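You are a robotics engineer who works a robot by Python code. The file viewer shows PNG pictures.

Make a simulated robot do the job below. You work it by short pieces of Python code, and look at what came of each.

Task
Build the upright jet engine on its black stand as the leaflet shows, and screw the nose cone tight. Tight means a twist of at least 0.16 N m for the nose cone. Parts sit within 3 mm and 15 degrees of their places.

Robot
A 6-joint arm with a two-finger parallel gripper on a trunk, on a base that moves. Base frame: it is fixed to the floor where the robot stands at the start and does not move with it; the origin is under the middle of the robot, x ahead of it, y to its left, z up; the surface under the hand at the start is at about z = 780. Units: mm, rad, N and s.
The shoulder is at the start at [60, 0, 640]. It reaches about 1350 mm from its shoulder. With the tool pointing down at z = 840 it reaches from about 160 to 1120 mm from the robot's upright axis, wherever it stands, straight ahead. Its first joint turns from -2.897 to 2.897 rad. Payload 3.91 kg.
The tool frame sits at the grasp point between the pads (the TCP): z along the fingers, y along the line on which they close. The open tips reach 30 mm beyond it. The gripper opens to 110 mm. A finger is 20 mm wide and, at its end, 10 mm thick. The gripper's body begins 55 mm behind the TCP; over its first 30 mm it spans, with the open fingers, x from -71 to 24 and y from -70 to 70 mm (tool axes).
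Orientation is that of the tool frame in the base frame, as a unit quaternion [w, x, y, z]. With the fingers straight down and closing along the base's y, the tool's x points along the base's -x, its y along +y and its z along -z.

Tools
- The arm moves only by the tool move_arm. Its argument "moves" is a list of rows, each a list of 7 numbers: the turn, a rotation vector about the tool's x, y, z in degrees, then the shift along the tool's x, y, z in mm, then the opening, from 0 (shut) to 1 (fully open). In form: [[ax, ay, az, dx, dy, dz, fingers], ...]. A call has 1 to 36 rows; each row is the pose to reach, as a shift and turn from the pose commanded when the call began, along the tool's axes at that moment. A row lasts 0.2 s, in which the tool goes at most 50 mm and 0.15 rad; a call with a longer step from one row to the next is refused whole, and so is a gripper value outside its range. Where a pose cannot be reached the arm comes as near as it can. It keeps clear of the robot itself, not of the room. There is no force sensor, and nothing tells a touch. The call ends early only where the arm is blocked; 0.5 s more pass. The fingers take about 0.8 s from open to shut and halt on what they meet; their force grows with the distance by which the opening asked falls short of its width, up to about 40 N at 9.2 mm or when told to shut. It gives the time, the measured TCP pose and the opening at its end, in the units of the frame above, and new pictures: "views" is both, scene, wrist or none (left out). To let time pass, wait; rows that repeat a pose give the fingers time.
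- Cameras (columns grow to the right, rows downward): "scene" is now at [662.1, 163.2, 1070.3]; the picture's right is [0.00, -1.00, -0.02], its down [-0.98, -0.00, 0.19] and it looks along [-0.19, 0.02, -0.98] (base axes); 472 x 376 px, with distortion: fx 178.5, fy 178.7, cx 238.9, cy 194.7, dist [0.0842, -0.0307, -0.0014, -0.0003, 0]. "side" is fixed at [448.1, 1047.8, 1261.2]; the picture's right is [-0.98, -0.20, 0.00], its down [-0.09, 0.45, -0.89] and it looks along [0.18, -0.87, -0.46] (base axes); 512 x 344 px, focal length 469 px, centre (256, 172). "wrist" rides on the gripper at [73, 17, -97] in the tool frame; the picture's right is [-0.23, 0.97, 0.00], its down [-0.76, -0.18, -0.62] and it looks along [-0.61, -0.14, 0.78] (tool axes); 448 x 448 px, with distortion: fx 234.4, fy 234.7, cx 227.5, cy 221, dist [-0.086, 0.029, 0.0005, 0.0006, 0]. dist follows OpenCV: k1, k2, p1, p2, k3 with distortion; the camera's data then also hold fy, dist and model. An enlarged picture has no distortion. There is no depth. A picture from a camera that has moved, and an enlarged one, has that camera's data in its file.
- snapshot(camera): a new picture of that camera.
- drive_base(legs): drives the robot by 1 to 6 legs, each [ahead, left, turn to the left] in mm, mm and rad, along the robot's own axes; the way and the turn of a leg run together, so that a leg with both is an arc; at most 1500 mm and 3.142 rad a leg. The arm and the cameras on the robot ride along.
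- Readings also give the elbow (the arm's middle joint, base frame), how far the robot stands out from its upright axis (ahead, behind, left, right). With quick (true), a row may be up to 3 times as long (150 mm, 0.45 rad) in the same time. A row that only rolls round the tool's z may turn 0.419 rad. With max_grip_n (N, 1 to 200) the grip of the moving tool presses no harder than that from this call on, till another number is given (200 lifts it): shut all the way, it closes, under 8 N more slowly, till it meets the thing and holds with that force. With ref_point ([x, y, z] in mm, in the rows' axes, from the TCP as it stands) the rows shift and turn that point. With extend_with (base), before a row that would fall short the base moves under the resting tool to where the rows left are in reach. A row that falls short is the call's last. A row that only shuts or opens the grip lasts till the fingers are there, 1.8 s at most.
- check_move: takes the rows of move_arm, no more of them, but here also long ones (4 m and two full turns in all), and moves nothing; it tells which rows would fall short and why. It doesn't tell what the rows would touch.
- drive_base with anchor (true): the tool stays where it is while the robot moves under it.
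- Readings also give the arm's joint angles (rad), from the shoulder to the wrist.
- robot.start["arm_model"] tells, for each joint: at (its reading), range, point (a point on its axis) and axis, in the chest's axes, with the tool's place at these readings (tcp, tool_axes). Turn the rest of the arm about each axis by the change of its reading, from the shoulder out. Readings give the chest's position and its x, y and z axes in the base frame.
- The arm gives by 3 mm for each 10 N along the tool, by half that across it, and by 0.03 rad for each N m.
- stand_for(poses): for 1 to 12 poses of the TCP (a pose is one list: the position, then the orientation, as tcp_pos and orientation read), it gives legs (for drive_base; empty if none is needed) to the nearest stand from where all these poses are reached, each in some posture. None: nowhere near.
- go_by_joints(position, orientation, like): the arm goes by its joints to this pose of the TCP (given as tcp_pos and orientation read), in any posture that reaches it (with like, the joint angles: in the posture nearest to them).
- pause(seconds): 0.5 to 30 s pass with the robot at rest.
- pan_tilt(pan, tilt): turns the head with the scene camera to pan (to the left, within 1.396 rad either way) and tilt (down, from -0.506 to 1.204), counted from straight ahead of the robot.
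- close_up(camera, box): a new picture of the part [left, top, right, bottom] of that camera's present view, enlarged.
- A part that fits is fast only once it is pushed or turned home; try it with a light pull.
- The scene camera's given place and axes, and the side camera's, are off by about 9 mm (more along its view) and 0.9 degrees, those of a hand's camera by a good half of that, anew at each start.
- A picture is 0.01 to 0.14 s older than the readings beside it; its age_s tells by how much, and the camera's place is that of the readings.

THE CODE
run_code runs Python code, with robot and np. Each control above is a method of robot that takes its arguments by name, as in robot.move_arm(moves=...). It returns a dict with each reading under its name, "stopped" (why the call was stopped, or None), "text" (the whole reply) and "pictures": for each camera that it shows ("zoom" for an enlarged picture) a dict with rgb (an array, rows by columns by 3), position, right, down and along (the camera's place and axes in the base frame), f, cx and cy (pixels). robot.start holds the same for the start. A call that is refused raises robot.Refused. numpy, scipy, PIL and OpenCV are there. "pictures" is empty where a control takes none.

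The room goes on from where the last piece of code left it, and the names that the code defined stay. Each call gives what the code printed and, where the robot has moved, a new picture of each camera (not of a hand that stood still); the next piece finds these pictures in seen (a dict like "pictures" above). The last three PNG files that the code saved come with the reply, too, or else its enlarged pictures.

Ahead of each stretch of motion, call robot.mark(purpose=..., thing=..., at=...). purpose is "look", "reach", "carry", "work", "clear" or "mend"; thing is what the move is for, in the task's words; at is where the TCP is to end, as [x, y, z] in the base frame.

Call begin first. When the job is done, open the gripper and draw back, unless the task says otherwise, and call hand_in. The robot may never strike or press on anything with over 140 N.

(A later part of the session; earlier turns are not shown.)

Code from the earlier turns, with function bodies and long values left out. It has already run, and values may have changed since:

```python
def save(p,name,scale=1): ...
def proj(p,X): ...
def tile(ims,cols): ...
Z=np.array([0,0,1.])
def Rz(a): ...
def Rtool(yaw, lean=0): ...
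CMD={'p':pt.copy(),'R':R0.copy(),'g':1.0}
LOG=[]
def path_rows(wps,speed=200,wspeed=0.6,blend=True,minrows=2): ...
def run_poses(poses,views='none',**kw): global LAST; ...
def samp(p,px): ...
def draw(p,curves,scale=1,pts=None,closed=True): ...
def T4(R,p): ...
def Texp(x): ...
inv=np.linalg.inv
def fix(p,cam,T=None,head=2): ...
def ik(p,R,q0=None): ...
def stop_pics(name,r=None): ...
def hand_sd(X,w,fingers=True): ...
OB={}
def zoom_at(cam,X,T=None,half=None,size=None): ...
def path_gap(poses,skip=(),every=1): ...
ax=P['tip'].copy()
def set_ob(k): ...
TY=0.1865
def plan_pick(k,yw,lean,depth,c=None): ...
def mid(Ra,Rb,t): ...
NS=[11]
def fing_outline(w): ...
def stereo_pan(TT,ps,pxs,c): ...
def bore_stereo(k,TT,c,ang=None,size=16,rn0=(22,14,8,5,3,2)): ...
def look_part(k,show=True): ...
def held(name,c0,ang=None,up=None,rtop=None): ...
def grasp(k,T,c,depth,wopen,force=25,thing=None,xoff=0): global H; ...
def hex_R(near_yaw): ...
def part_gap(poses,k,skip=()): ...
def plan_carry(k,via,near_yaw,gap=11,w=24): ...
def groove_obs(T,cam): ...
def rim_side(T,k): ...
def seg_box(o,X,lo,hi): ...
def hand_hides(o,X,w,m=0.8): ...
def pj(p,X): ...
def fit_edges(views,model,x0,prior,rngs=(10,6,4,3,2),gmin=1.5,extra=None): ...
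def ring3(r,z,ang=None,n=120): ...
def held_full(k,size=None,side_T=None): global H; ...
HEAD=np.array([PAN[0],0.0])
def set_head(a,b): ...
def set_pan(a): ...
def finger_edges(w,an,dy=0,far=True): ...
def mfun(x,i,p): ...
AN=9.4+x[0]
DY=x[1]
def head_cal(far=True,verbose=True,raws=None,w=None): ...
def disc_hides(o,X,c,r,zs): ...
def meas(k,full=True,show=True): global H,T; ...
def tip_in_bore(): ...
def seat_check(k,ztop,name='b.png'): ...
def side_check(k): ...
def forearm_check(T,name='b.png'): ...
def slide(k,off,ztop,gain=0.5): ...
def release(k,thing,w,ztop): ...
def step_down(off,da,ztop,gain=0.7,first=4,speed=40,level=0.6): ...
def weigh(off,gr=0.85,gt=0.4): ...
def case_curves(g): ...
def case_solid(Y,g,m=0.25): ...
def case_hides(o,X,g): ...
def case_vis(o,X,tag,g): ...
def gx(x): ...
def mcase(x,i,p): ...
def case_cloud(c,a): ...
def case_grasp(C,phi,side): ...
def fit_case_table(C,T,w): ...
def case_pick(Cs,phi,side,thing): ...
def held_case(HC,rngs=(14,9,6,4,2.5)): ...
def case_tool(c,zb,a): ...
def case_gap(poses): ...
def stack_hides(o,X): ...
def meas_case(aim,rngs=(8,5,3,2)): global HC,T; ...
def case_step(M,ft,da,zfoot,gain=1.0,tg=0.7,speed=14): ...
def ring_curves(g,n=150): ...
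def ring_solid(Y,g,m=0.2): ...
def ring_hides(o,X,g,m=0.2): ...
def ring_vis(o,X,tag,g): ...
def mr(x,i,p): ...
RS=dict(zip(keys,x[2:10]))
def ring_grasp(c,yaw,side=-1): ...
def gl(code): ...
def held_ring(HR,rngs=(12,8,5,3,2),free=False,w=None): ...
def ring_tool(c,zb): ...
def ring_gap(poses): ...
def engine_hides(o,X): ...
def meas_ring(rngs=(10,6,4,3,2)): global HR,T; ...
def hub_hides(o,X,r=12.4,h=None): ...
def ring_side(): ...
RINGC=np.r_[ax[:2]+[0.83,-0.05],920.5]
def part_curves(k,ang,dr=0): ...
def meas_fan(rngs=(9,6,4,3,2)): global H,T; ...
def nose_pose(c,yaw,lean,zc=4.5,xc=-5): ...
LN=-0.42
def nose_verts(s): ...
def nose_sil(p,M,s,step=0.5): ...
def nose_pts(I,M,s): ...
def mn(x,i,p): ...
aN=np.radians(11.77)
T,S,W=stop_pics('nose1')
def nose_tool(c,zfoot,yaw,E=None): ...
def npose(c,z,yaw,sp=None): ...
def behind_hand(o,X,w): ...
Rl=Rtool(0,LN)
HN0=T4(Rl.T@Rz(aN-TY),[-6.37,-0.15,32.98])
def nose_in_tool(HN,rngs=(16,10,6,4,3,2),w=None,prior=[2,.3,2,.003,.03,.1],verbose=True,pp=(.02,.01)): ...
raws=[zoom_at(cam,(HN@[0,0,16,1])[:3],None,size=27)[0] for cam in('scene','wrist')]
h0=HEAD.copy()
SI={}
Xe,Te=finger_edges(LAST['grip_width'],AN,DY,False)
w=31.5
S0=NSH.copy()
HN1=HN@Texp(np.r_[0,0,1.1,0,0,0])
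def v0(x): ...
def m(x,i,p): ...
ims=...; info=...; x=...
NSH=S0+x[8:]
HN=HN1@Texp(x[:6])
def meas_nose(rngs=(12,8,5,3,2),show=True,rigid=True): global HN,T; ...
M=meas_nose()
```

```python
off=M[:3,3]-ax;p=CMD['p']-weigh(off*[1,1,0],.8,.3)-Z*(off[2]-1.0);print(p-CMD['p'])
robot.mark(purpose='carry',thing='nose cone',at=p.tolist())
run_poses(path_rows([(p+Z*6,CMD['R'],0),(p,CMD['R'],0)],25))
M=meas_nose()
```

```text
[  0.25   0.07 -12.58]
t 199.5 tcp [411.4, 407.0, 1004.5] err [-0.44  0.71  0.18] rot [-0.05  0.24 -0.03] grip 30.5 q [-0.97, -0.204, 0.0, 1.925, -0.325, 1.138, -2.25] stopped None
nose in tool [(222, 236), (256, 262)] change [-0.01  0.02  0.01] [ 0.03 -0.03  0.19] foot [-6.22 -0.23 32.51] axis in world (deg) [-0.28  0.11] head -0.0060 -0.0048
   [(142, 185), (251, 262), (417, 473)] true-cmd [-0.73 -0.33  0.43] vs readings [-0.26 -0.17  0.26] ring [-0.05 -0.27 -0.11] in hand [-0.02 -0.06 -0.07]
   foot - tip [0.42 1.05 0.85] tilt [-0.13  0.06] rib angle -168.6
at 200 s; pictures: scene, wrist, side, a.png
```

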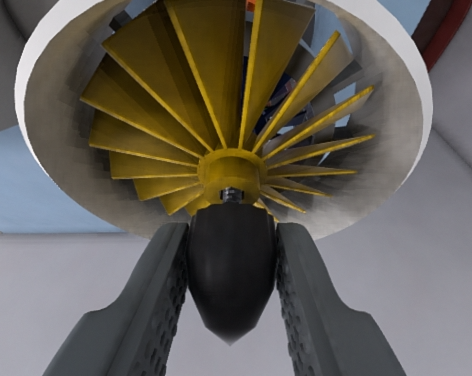

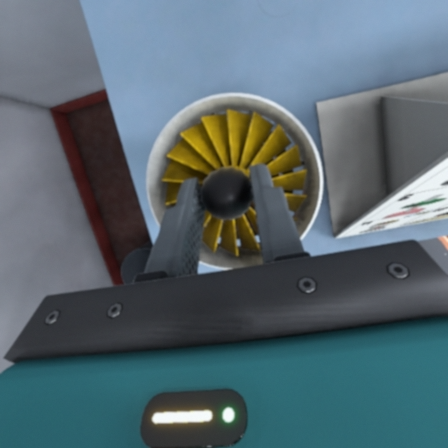

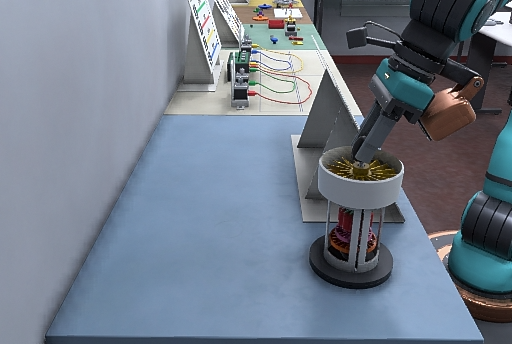

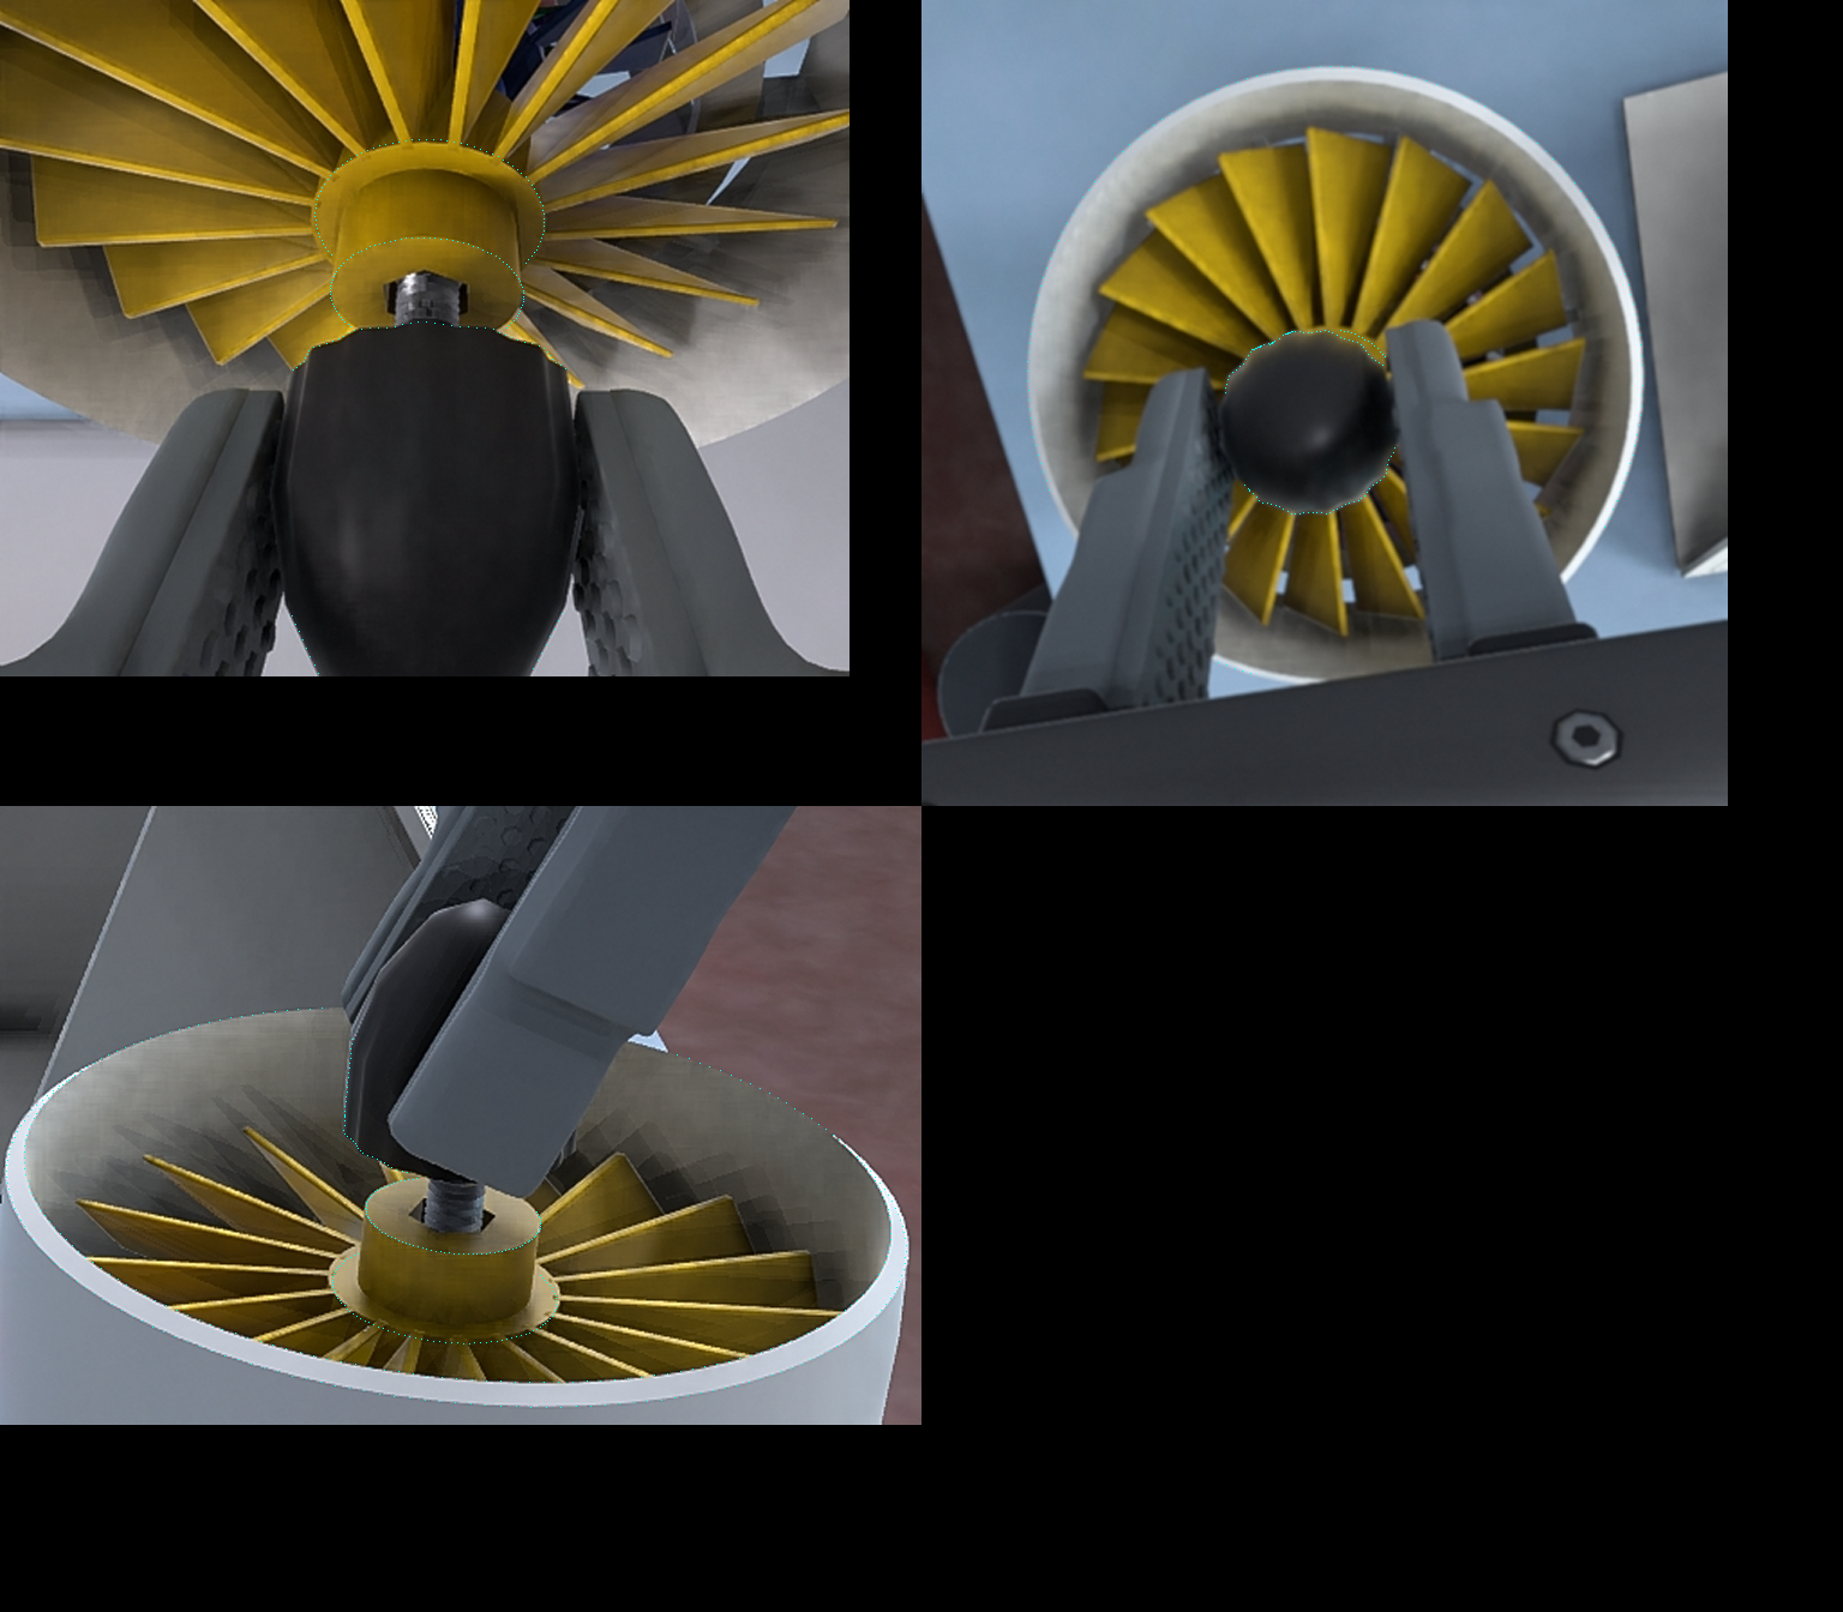

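```python
off=M[:3,3]-ax;p=CMD['p']-weigh(off*[1,1,0],.6,.3)-Z*(off[2]+3.2);print(p-CMD['p'])
robot.mark(purpose='carry',thing='nose cone',at=p.tolist())
run_poses(path_rows([(p+Z*3.5,CMD['R'],0,6),(p,CMD['R'],0)],9))
M=meas_nose()
```

```text
[-0.34 -0.56 -4.05]
t 200.7 tcp [410.6, 404.3, 1000.7] err [-0.9  -1.44  0.43] rot [ 0.06  0.25 -0.01] grip 30.5 q [-0.97, -0.206, 0.0, 1.934, -0.326, 1.131, -2.248] stopped None
nose in tool [(224, 238), (253, 267)] change [-0.01  0.02 -0.  ] [-0.02  0.08  0.22] foot [-6.21 -0.21 32.52] axis in world (deg) [-0.35  0.07] head -0.0061 -0.0048
   [(141, 189), (243, 257), (388, 444)] true-cmd [-0.89 -1.02  0.37] vs readings [-0.17 -0.25  0.36] ring [-0.05 -0.24 -0.1 ] in hand [-0.01 -0.04 -0.05]
   foot - tip [-0.05 -0.21 -3.25] tilt [-0.2 -0. ] rib angle -168.4
at 201 s; pictures: scene, wrist, side, a.png
```

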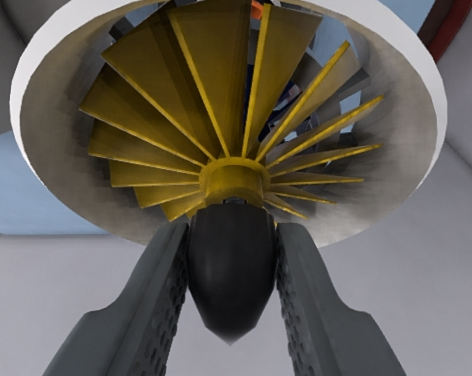

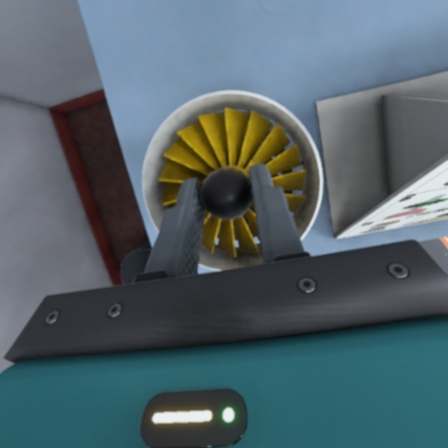

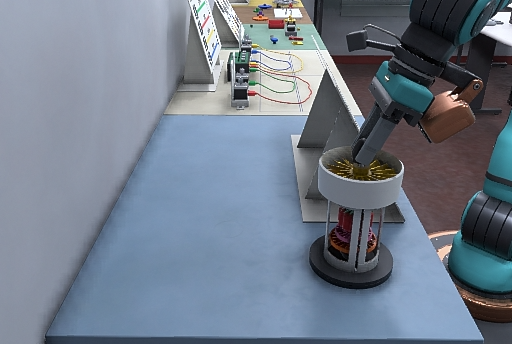

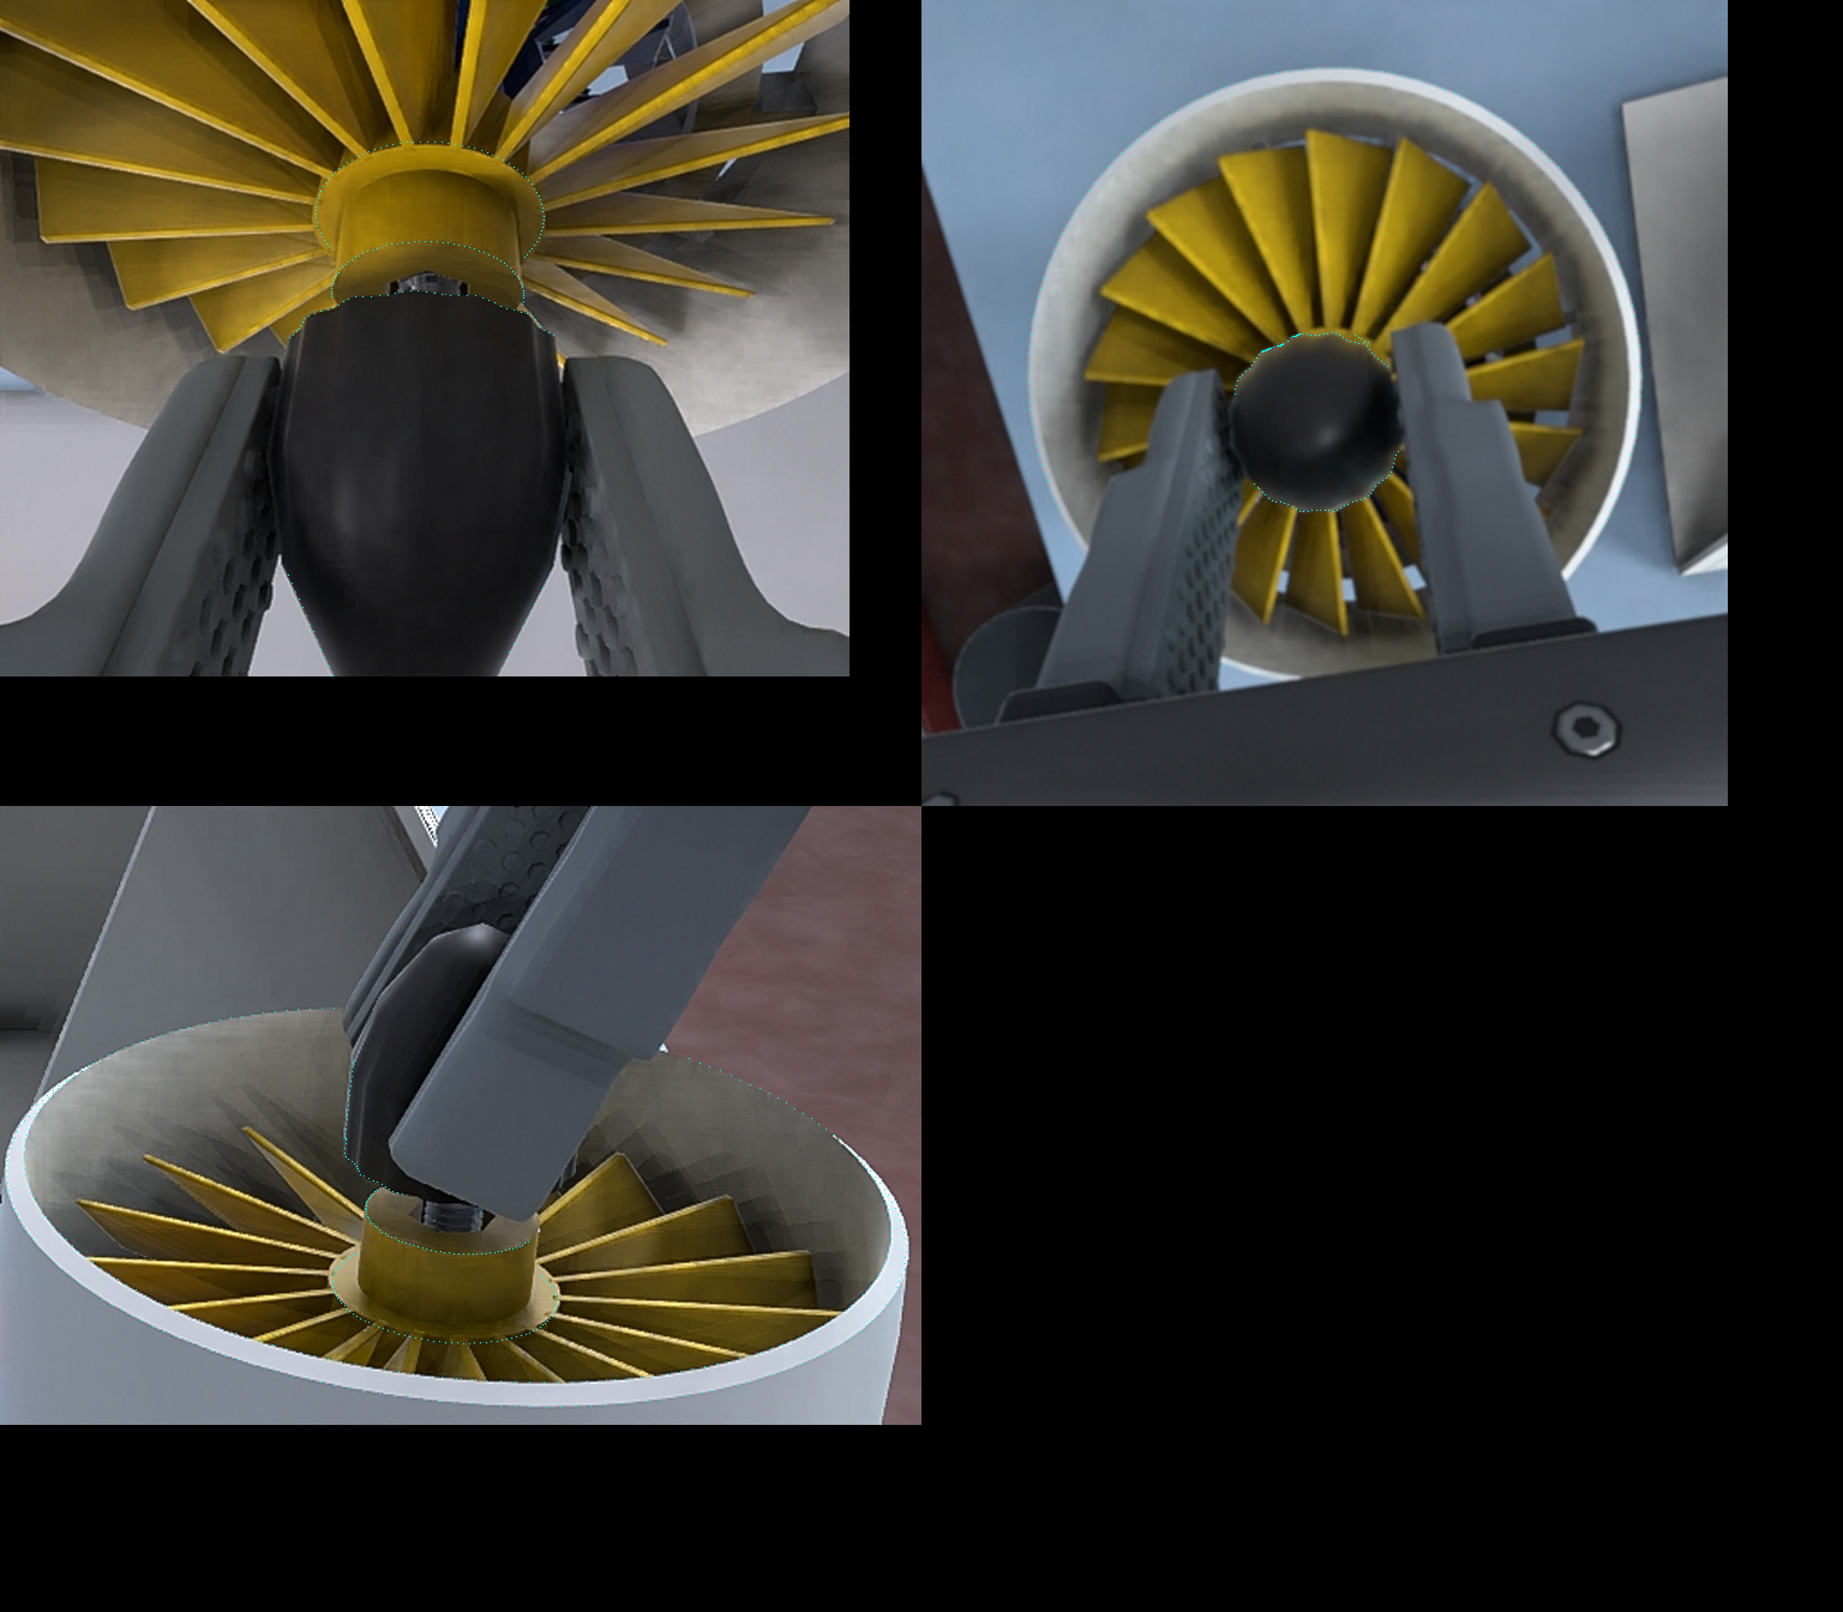

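```python
p=CMD['p']-Z*3.0
robot.mark(purpose='carry',thing='nose cone',at=p.tolist())
run_poses(path_rows([(p,CMD['R'],0)],9))
M=meas_nose()
```

```text
t 201.5 tcp [409.6, 405.6, 998.3] err [-1.9  -0.14  1.03] rot [0.16 0.12 0.13] grip 30.5 q [-0.97, -0.204, 0.0, 1.937, -0.326, 1.126, -2.248] stopped None
nose in tool [(227, 234), (254, 258)] change [-0.06 -0.04 -0.11] [ 0.02  0.36 -0.09] foot [-6.2  -0.25 32.64] axis in world (deg) [-0.7   0.02] head -0.0059 -0.0048
   [(144, 182), (256, 282), (371, 428)] true-cmd [-1.11 -0.61  0.74] vs readings [ 0.31 -0.56 -0.05] ring [-0.05 -0.14 -0.09] in hand [ 0.03 -0.04 -0.04]
   foot - tip [-0.3   0.28 -5.98] tilt [-0.54 -0.13] rib angle -168.5
at 202 s; pictures: scene, wrist, side, a.png
```

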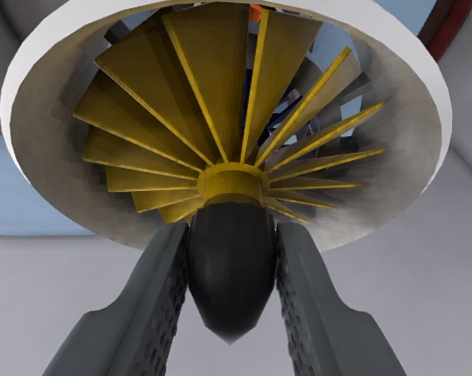

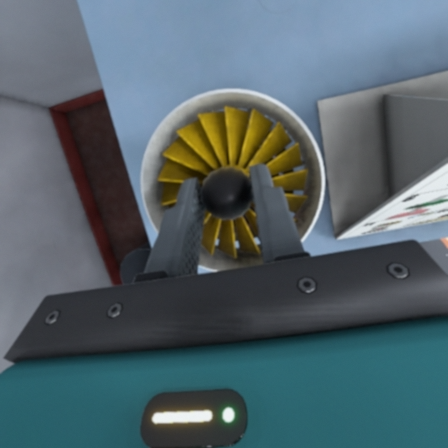

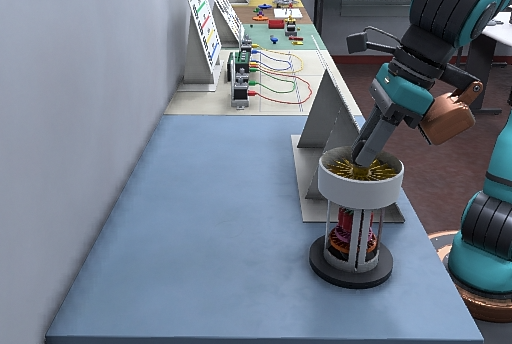

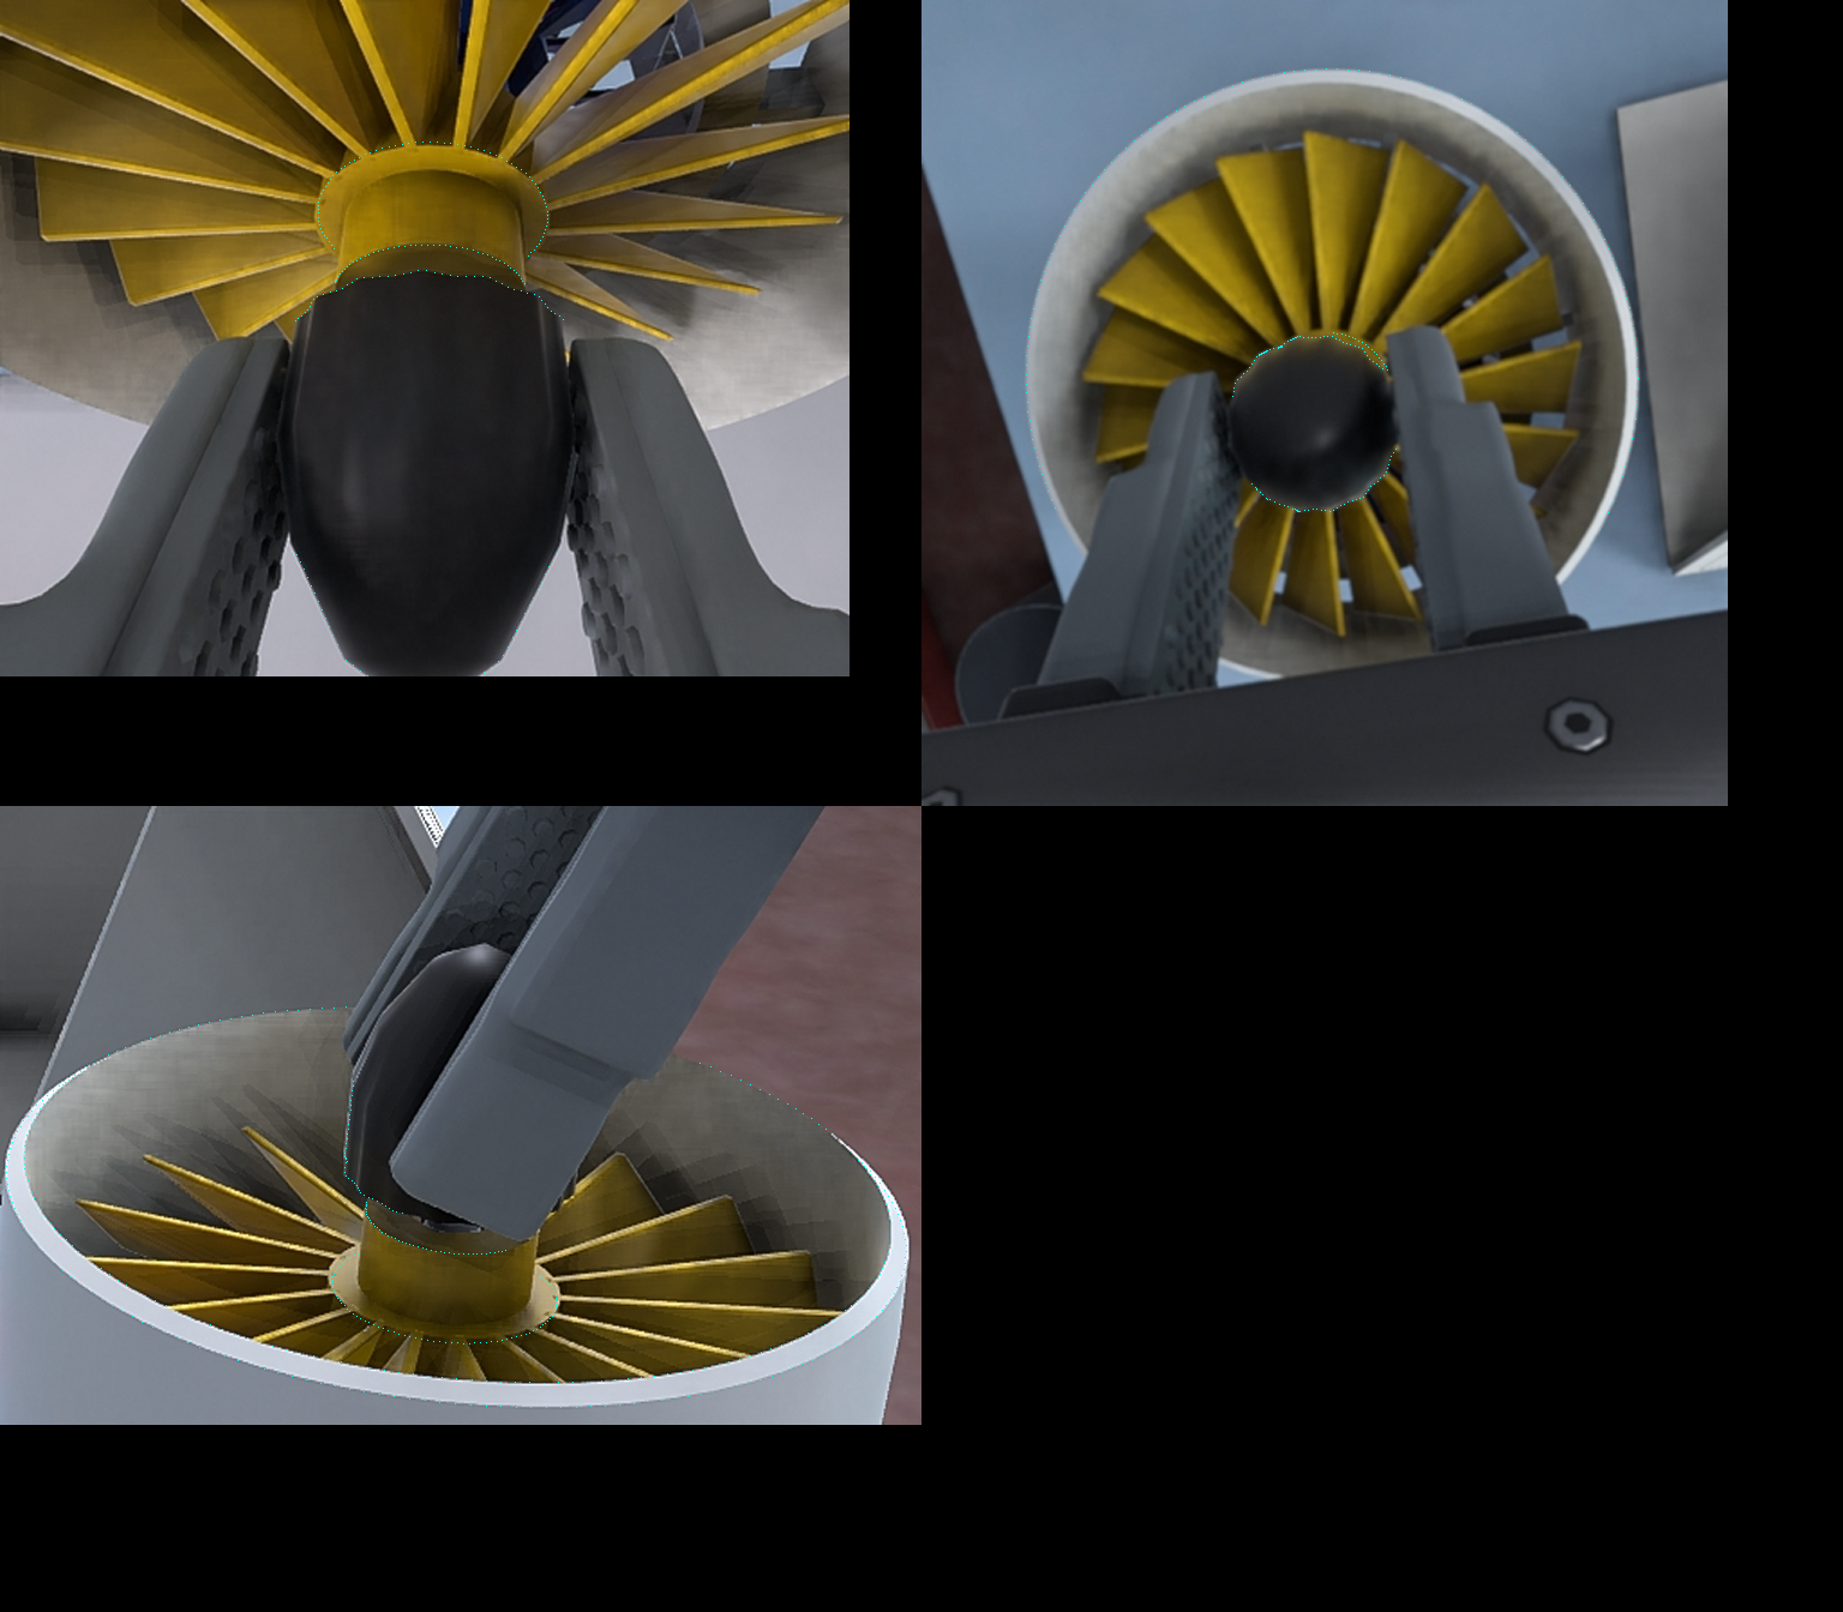

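```python
YS=np.radians(207);zfoot=M[2,3]
def up_pose(zf_,yaw,E=np.array([-1.1,-0.8,0.6])): return np.r_[ax[:2],zf_+28.5]-E,Rtool(yaw)
pu,Ru=up_pose(zfoot-0.5,YS);pc,Rc_=CMD['p'].copy(),CMD['R'].copy()
piv=np.array([0,0,24.])   # swing round the middle of the band
wps=[]
for t in (0.25,.5,.75,1):
    R=mid(Rc_,Ru,t);wps.append(((pc+Rc_@piv)*(1-t)+(pu+Ru@piv)*t-R@piv,R,42/110))
CMD['g']=42/110;poses=path_rows(wps,60,0.55);CMD['g']=0;print(len(poses),path_gap(poses,skip=('shaft',)),ik(pu,Ru,LAST['joint angles']).round(2))
robot.mark(purpose='reach',thing='nose cone',at=pu.tolist())
run_poses([(pc,Rc_,42/110)])
run_poses(poses)
head_cal();T0=stop_pics('up0')[0];HN=inv(T0)@T4(Rz(np.arctan2(M[1,0],M[0,0])),np.r_[ax[:2],zfoot-0.5])
_nit=nose_in_tool
def nose_in_tool(HN,**k):
    k.setdefault('prior',[2,2,2,.02,.02,.1] if LAST['grip_width']>35 else [2,.3,2,.003,.03,.1]);k.setdefault('rngs',(24,16,10,6,4,3,2));return _nit(HN,**k)
M=meas_nose()
```

```text
7 [('fan/finger', (9.6, 6)), ('ring/finger', (26.6, 1)), ('A/finger', (35.4, 6)), ('B/finger', (35.7, 6)), ('stack/finger', (38.0, 2))] [-0.85 -0.08 -0.    1.81  0.    1.42 -2.77]
t 202.4 tcp [410.3, 404.6, 998.6] err [-1.2  -1.14  1.33] rot [0.04 0.22 0.11] grip 42.2 q [-0.969, -0.204, 0.0, 1.939, -0.326, 1.126, -2.25] stopped None
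t 204.3 tcp [417.9, 406.7, 993.2] err [-1.29 -0.6   0.17] rot [-0.14  0.08  0.18] grip 42.2 q [-0.852, -0.093, 0.0, 1.81, -0.002, 1.424, -2.763] stopped None
head pan -0.0054 tilt -0.0079 dy 0.00 [(20, 20), (39, 40)]
nose in tool [(283, 323), (298, 389)] change [-0.83 -0.36  1.05] [-0.65  2.24  0.08] foot [ 0.71 -0.26 26.55] axis in world (deg) [-2.14 -1.2 ] head -0.0063 -0.0082
   [(164, 191), (315, 373), (358, 398)] true-cmd [-1.47 -0.78 -0.9 ] vs readings [-0.63  0.   -0.59] ring [-0.04  0.15  0.05] in hand [-0.02 -0.01 -0.12]
   foot - tip [ 0.14  0.5  -6.14] tilt [-2.07 -1.1 ] rib angle -168.4
at 204 s; pictures: scene, wrist, side, a.png
```

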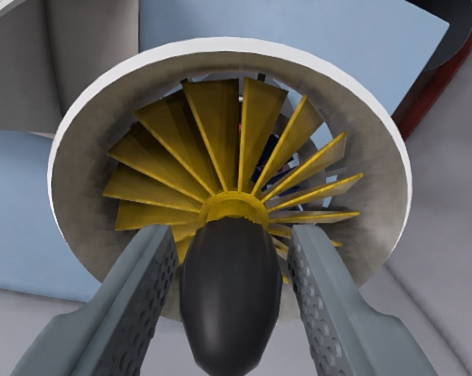

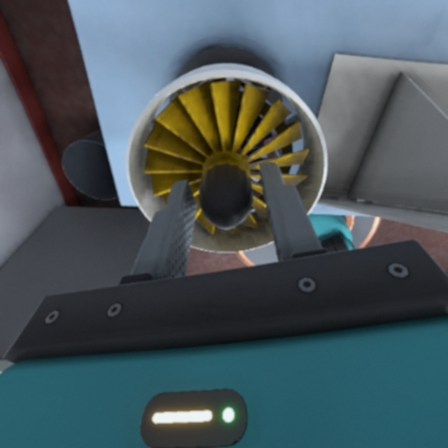

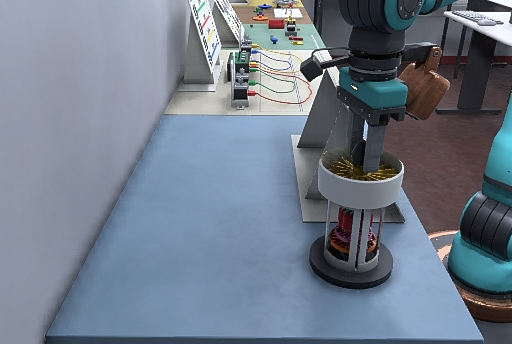

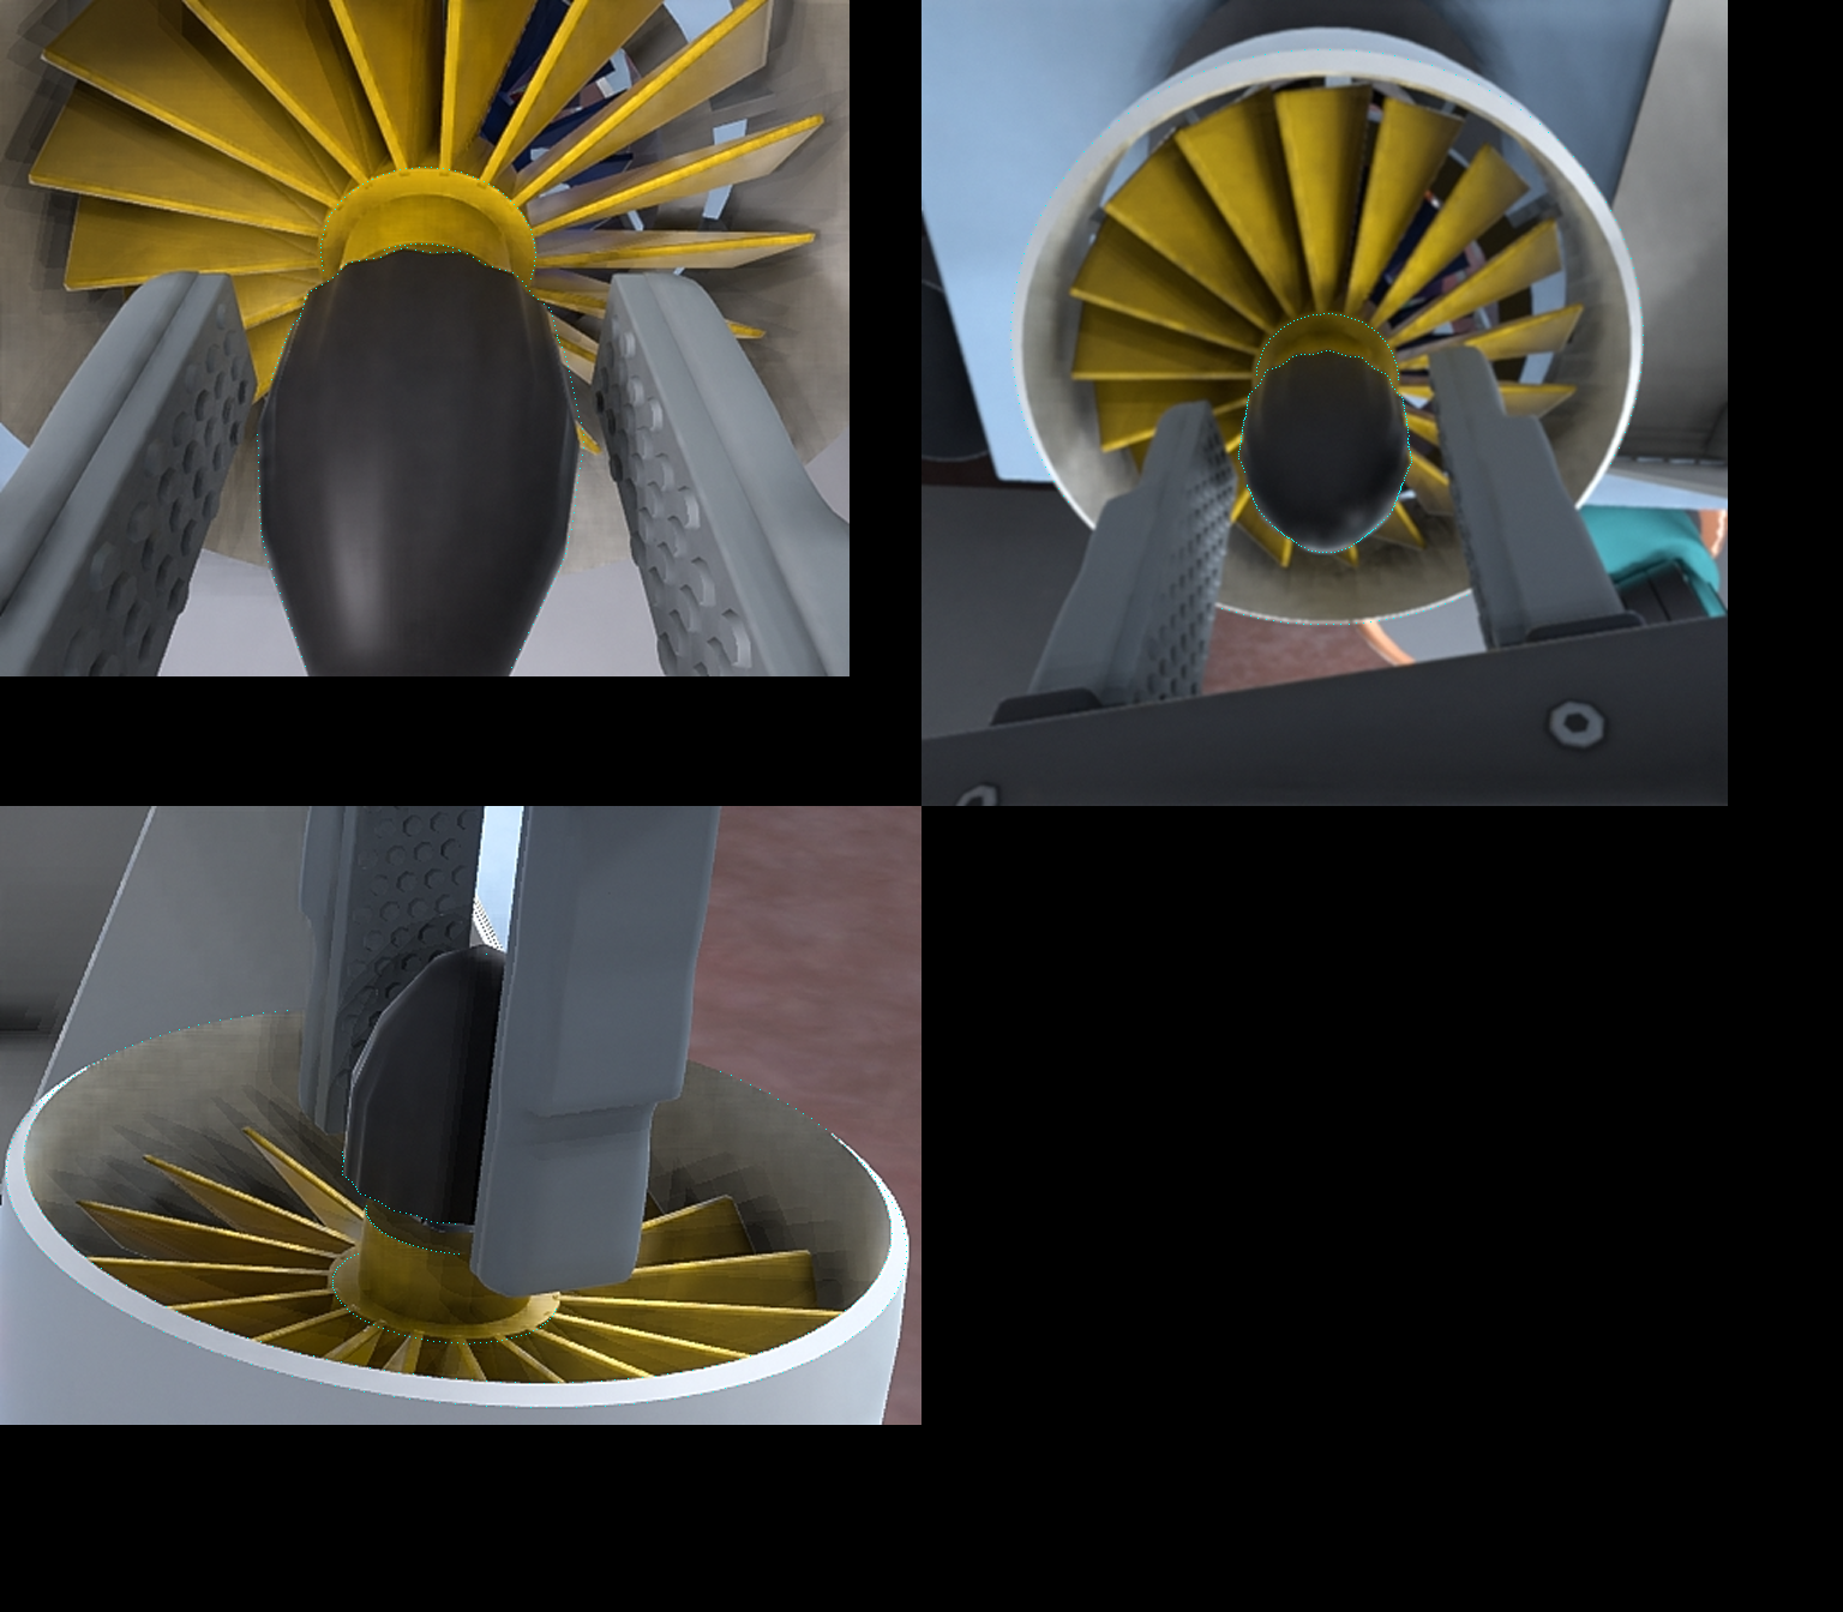

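```python
g3=np.stack(np.meshgrid(np.arange(-125,110,2.5),np.arange(-50,50,2.5),np.arange(-160,-15,2.5)),-1).reshape(-1,3)
d=hand_sd(g3,42);sel=g3[(abs(d['head'])<0.25)|(abs(d['wcam'])<0.2)]
Xw=sel@T[:3,:3].T+T[:3,3]
zs=zoom_at('side',np.r_[ax[:2],1050],half=110)[1]
cn=OB['leaflet'][np.hypot(*(OB['leaflet']-ax)[:,:2].T)<150]
save(draw(zs,[Xw[::3]],2.5,pts=proj(zs,cn)),'a.png')
rr=np.hypot(*sel[:,:2].T)
for z in range(-30,-141,-10):
    k=(abs(sel[:,2]-z)<3)&(sel[:,0]<0);print(z,rr[k].max().round() if k.any() else None,end=' | ')
dl=np.hypot(*(cn-ax)[:,:2].T)
print([(z,dl[abs(cn[:,2]-z)<5].min().round()) for z in range(1000,1050,10) if (abs(cn[:,2]-z)<5).any()])
```

```text
-30 82.0 | -40 65.0 | -50 91.0 | -60 98.0 | -70 None | -80 107.0 | -90 109.0 | -100 93.0 | -110 35.0 | -120 35.0 | -130 35.0 | -140 35.0 | [(1000, np.float64(117.0)), (1010, np.float64(117.0)), (1020, np.float64(118.0)), (1030, np.float64(119.0)), (1040, np.float64(120.0))]
at 204 s; pictures: a.png
```

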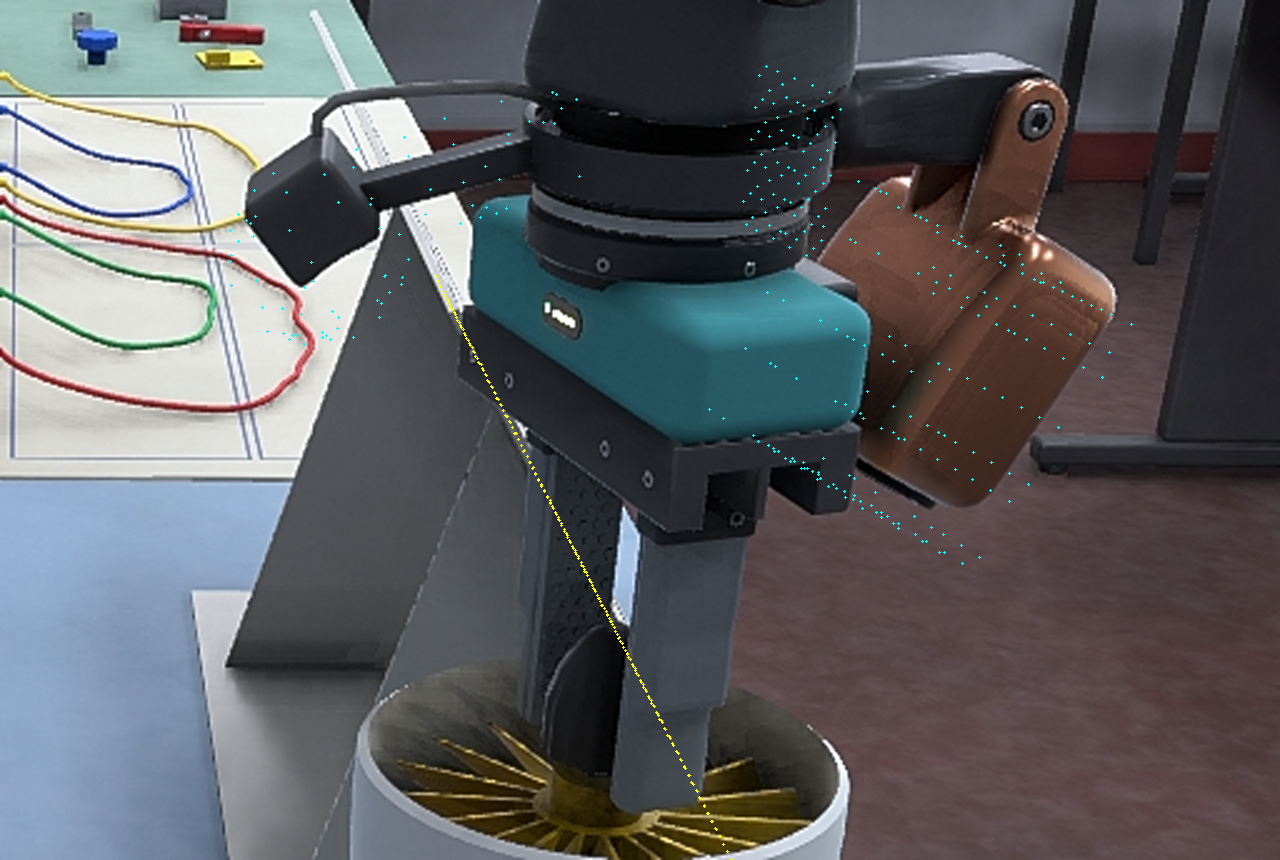

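```python
def roll_rows(y0,y1,p0,p1,g,step=0.40):
    d=abs(y1-y0);ramp=[0.45,0.85]
    n=max(0,int(np.ceil(d/step-2*sum(ramp))));wts=np.array(ramp+[1]*n+ramp[::-1]) if d>1.0 else np.ones(int(np.ceil(d/step)))
    s=np.cumsum(wts)/wts.sum();return [(p0+(p1-p0)*t,Rtool(y0+(y1-y0)*t),g) for t in s]
YE=np.radians(-106)
pc=CMD['p'].copy()+[0.2,0,0]
robot.mark(purpose='work',thing='nose cone',at=(pc-Z*2).tolist())
run_poses([(CMD['p'],CMD['R'],0.0)],max_grip_n=15)
poses=[(pc-Z*1.0,Rtool(YS-0.06),0.0)]+roll_rows(YS-0.06,YE,pc-Z*1.0,pc-Z*2.1,0.0,step=0.3)
try: run_poses(poses)
except robot.Refused as e: print('refused',e)
HNa=HN.copy();HN=T4(np.eye(3),[0,0,HN[2,3]-1])@T4(Rtool(YS).T@Rz(np.arctan2(M[1,0],M[0,0])),[0,0,0])
M=meas_nose()
```

```text
t 206.0 tcp [418.3, 408.7, 993.1] err [-0.89  1.4   0.07] rot [-0.22 -0.05  0.07] grip 31.5 q [-0.852, -0.093, 0.0, 1.812, -0.003, 1.422, -2.763] stopped None
t 210.7 tcp [418.5, 407.4, 991.4] err [-0.89  0.1   0.47] rot [ 0.14 -0.18 -0.1 ] grip 31.5 q [-0.852, -0.094, 0.0, 1.815, 0.0, 1.414, 2.704] stopped None
nose in tool [(209, 216), (196, 255)] change [ 0.16 -0.09 -0.57] [-0.03  1.65 -0.66] foot [-0.13 -0.13 26.12] axis in world (deg) [-0.84 -1.42] head 0.0016 -0.0078
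   [(105, 130), (276, 332), (388, 446)] true-cmd [-1.07 -0.61  0.41] vs readings [ 0.01 -0.77  0.36] ring [-0.02 -0.29 -0.11] in hand [-0.01 -0.03 -0.03]
   foot - tip [ 0.02  0.12 -6.41] tilt [-0.72 -1.42] rib angle -122.1
at 211 s; pictures: scene, wrist, side, a.png
```

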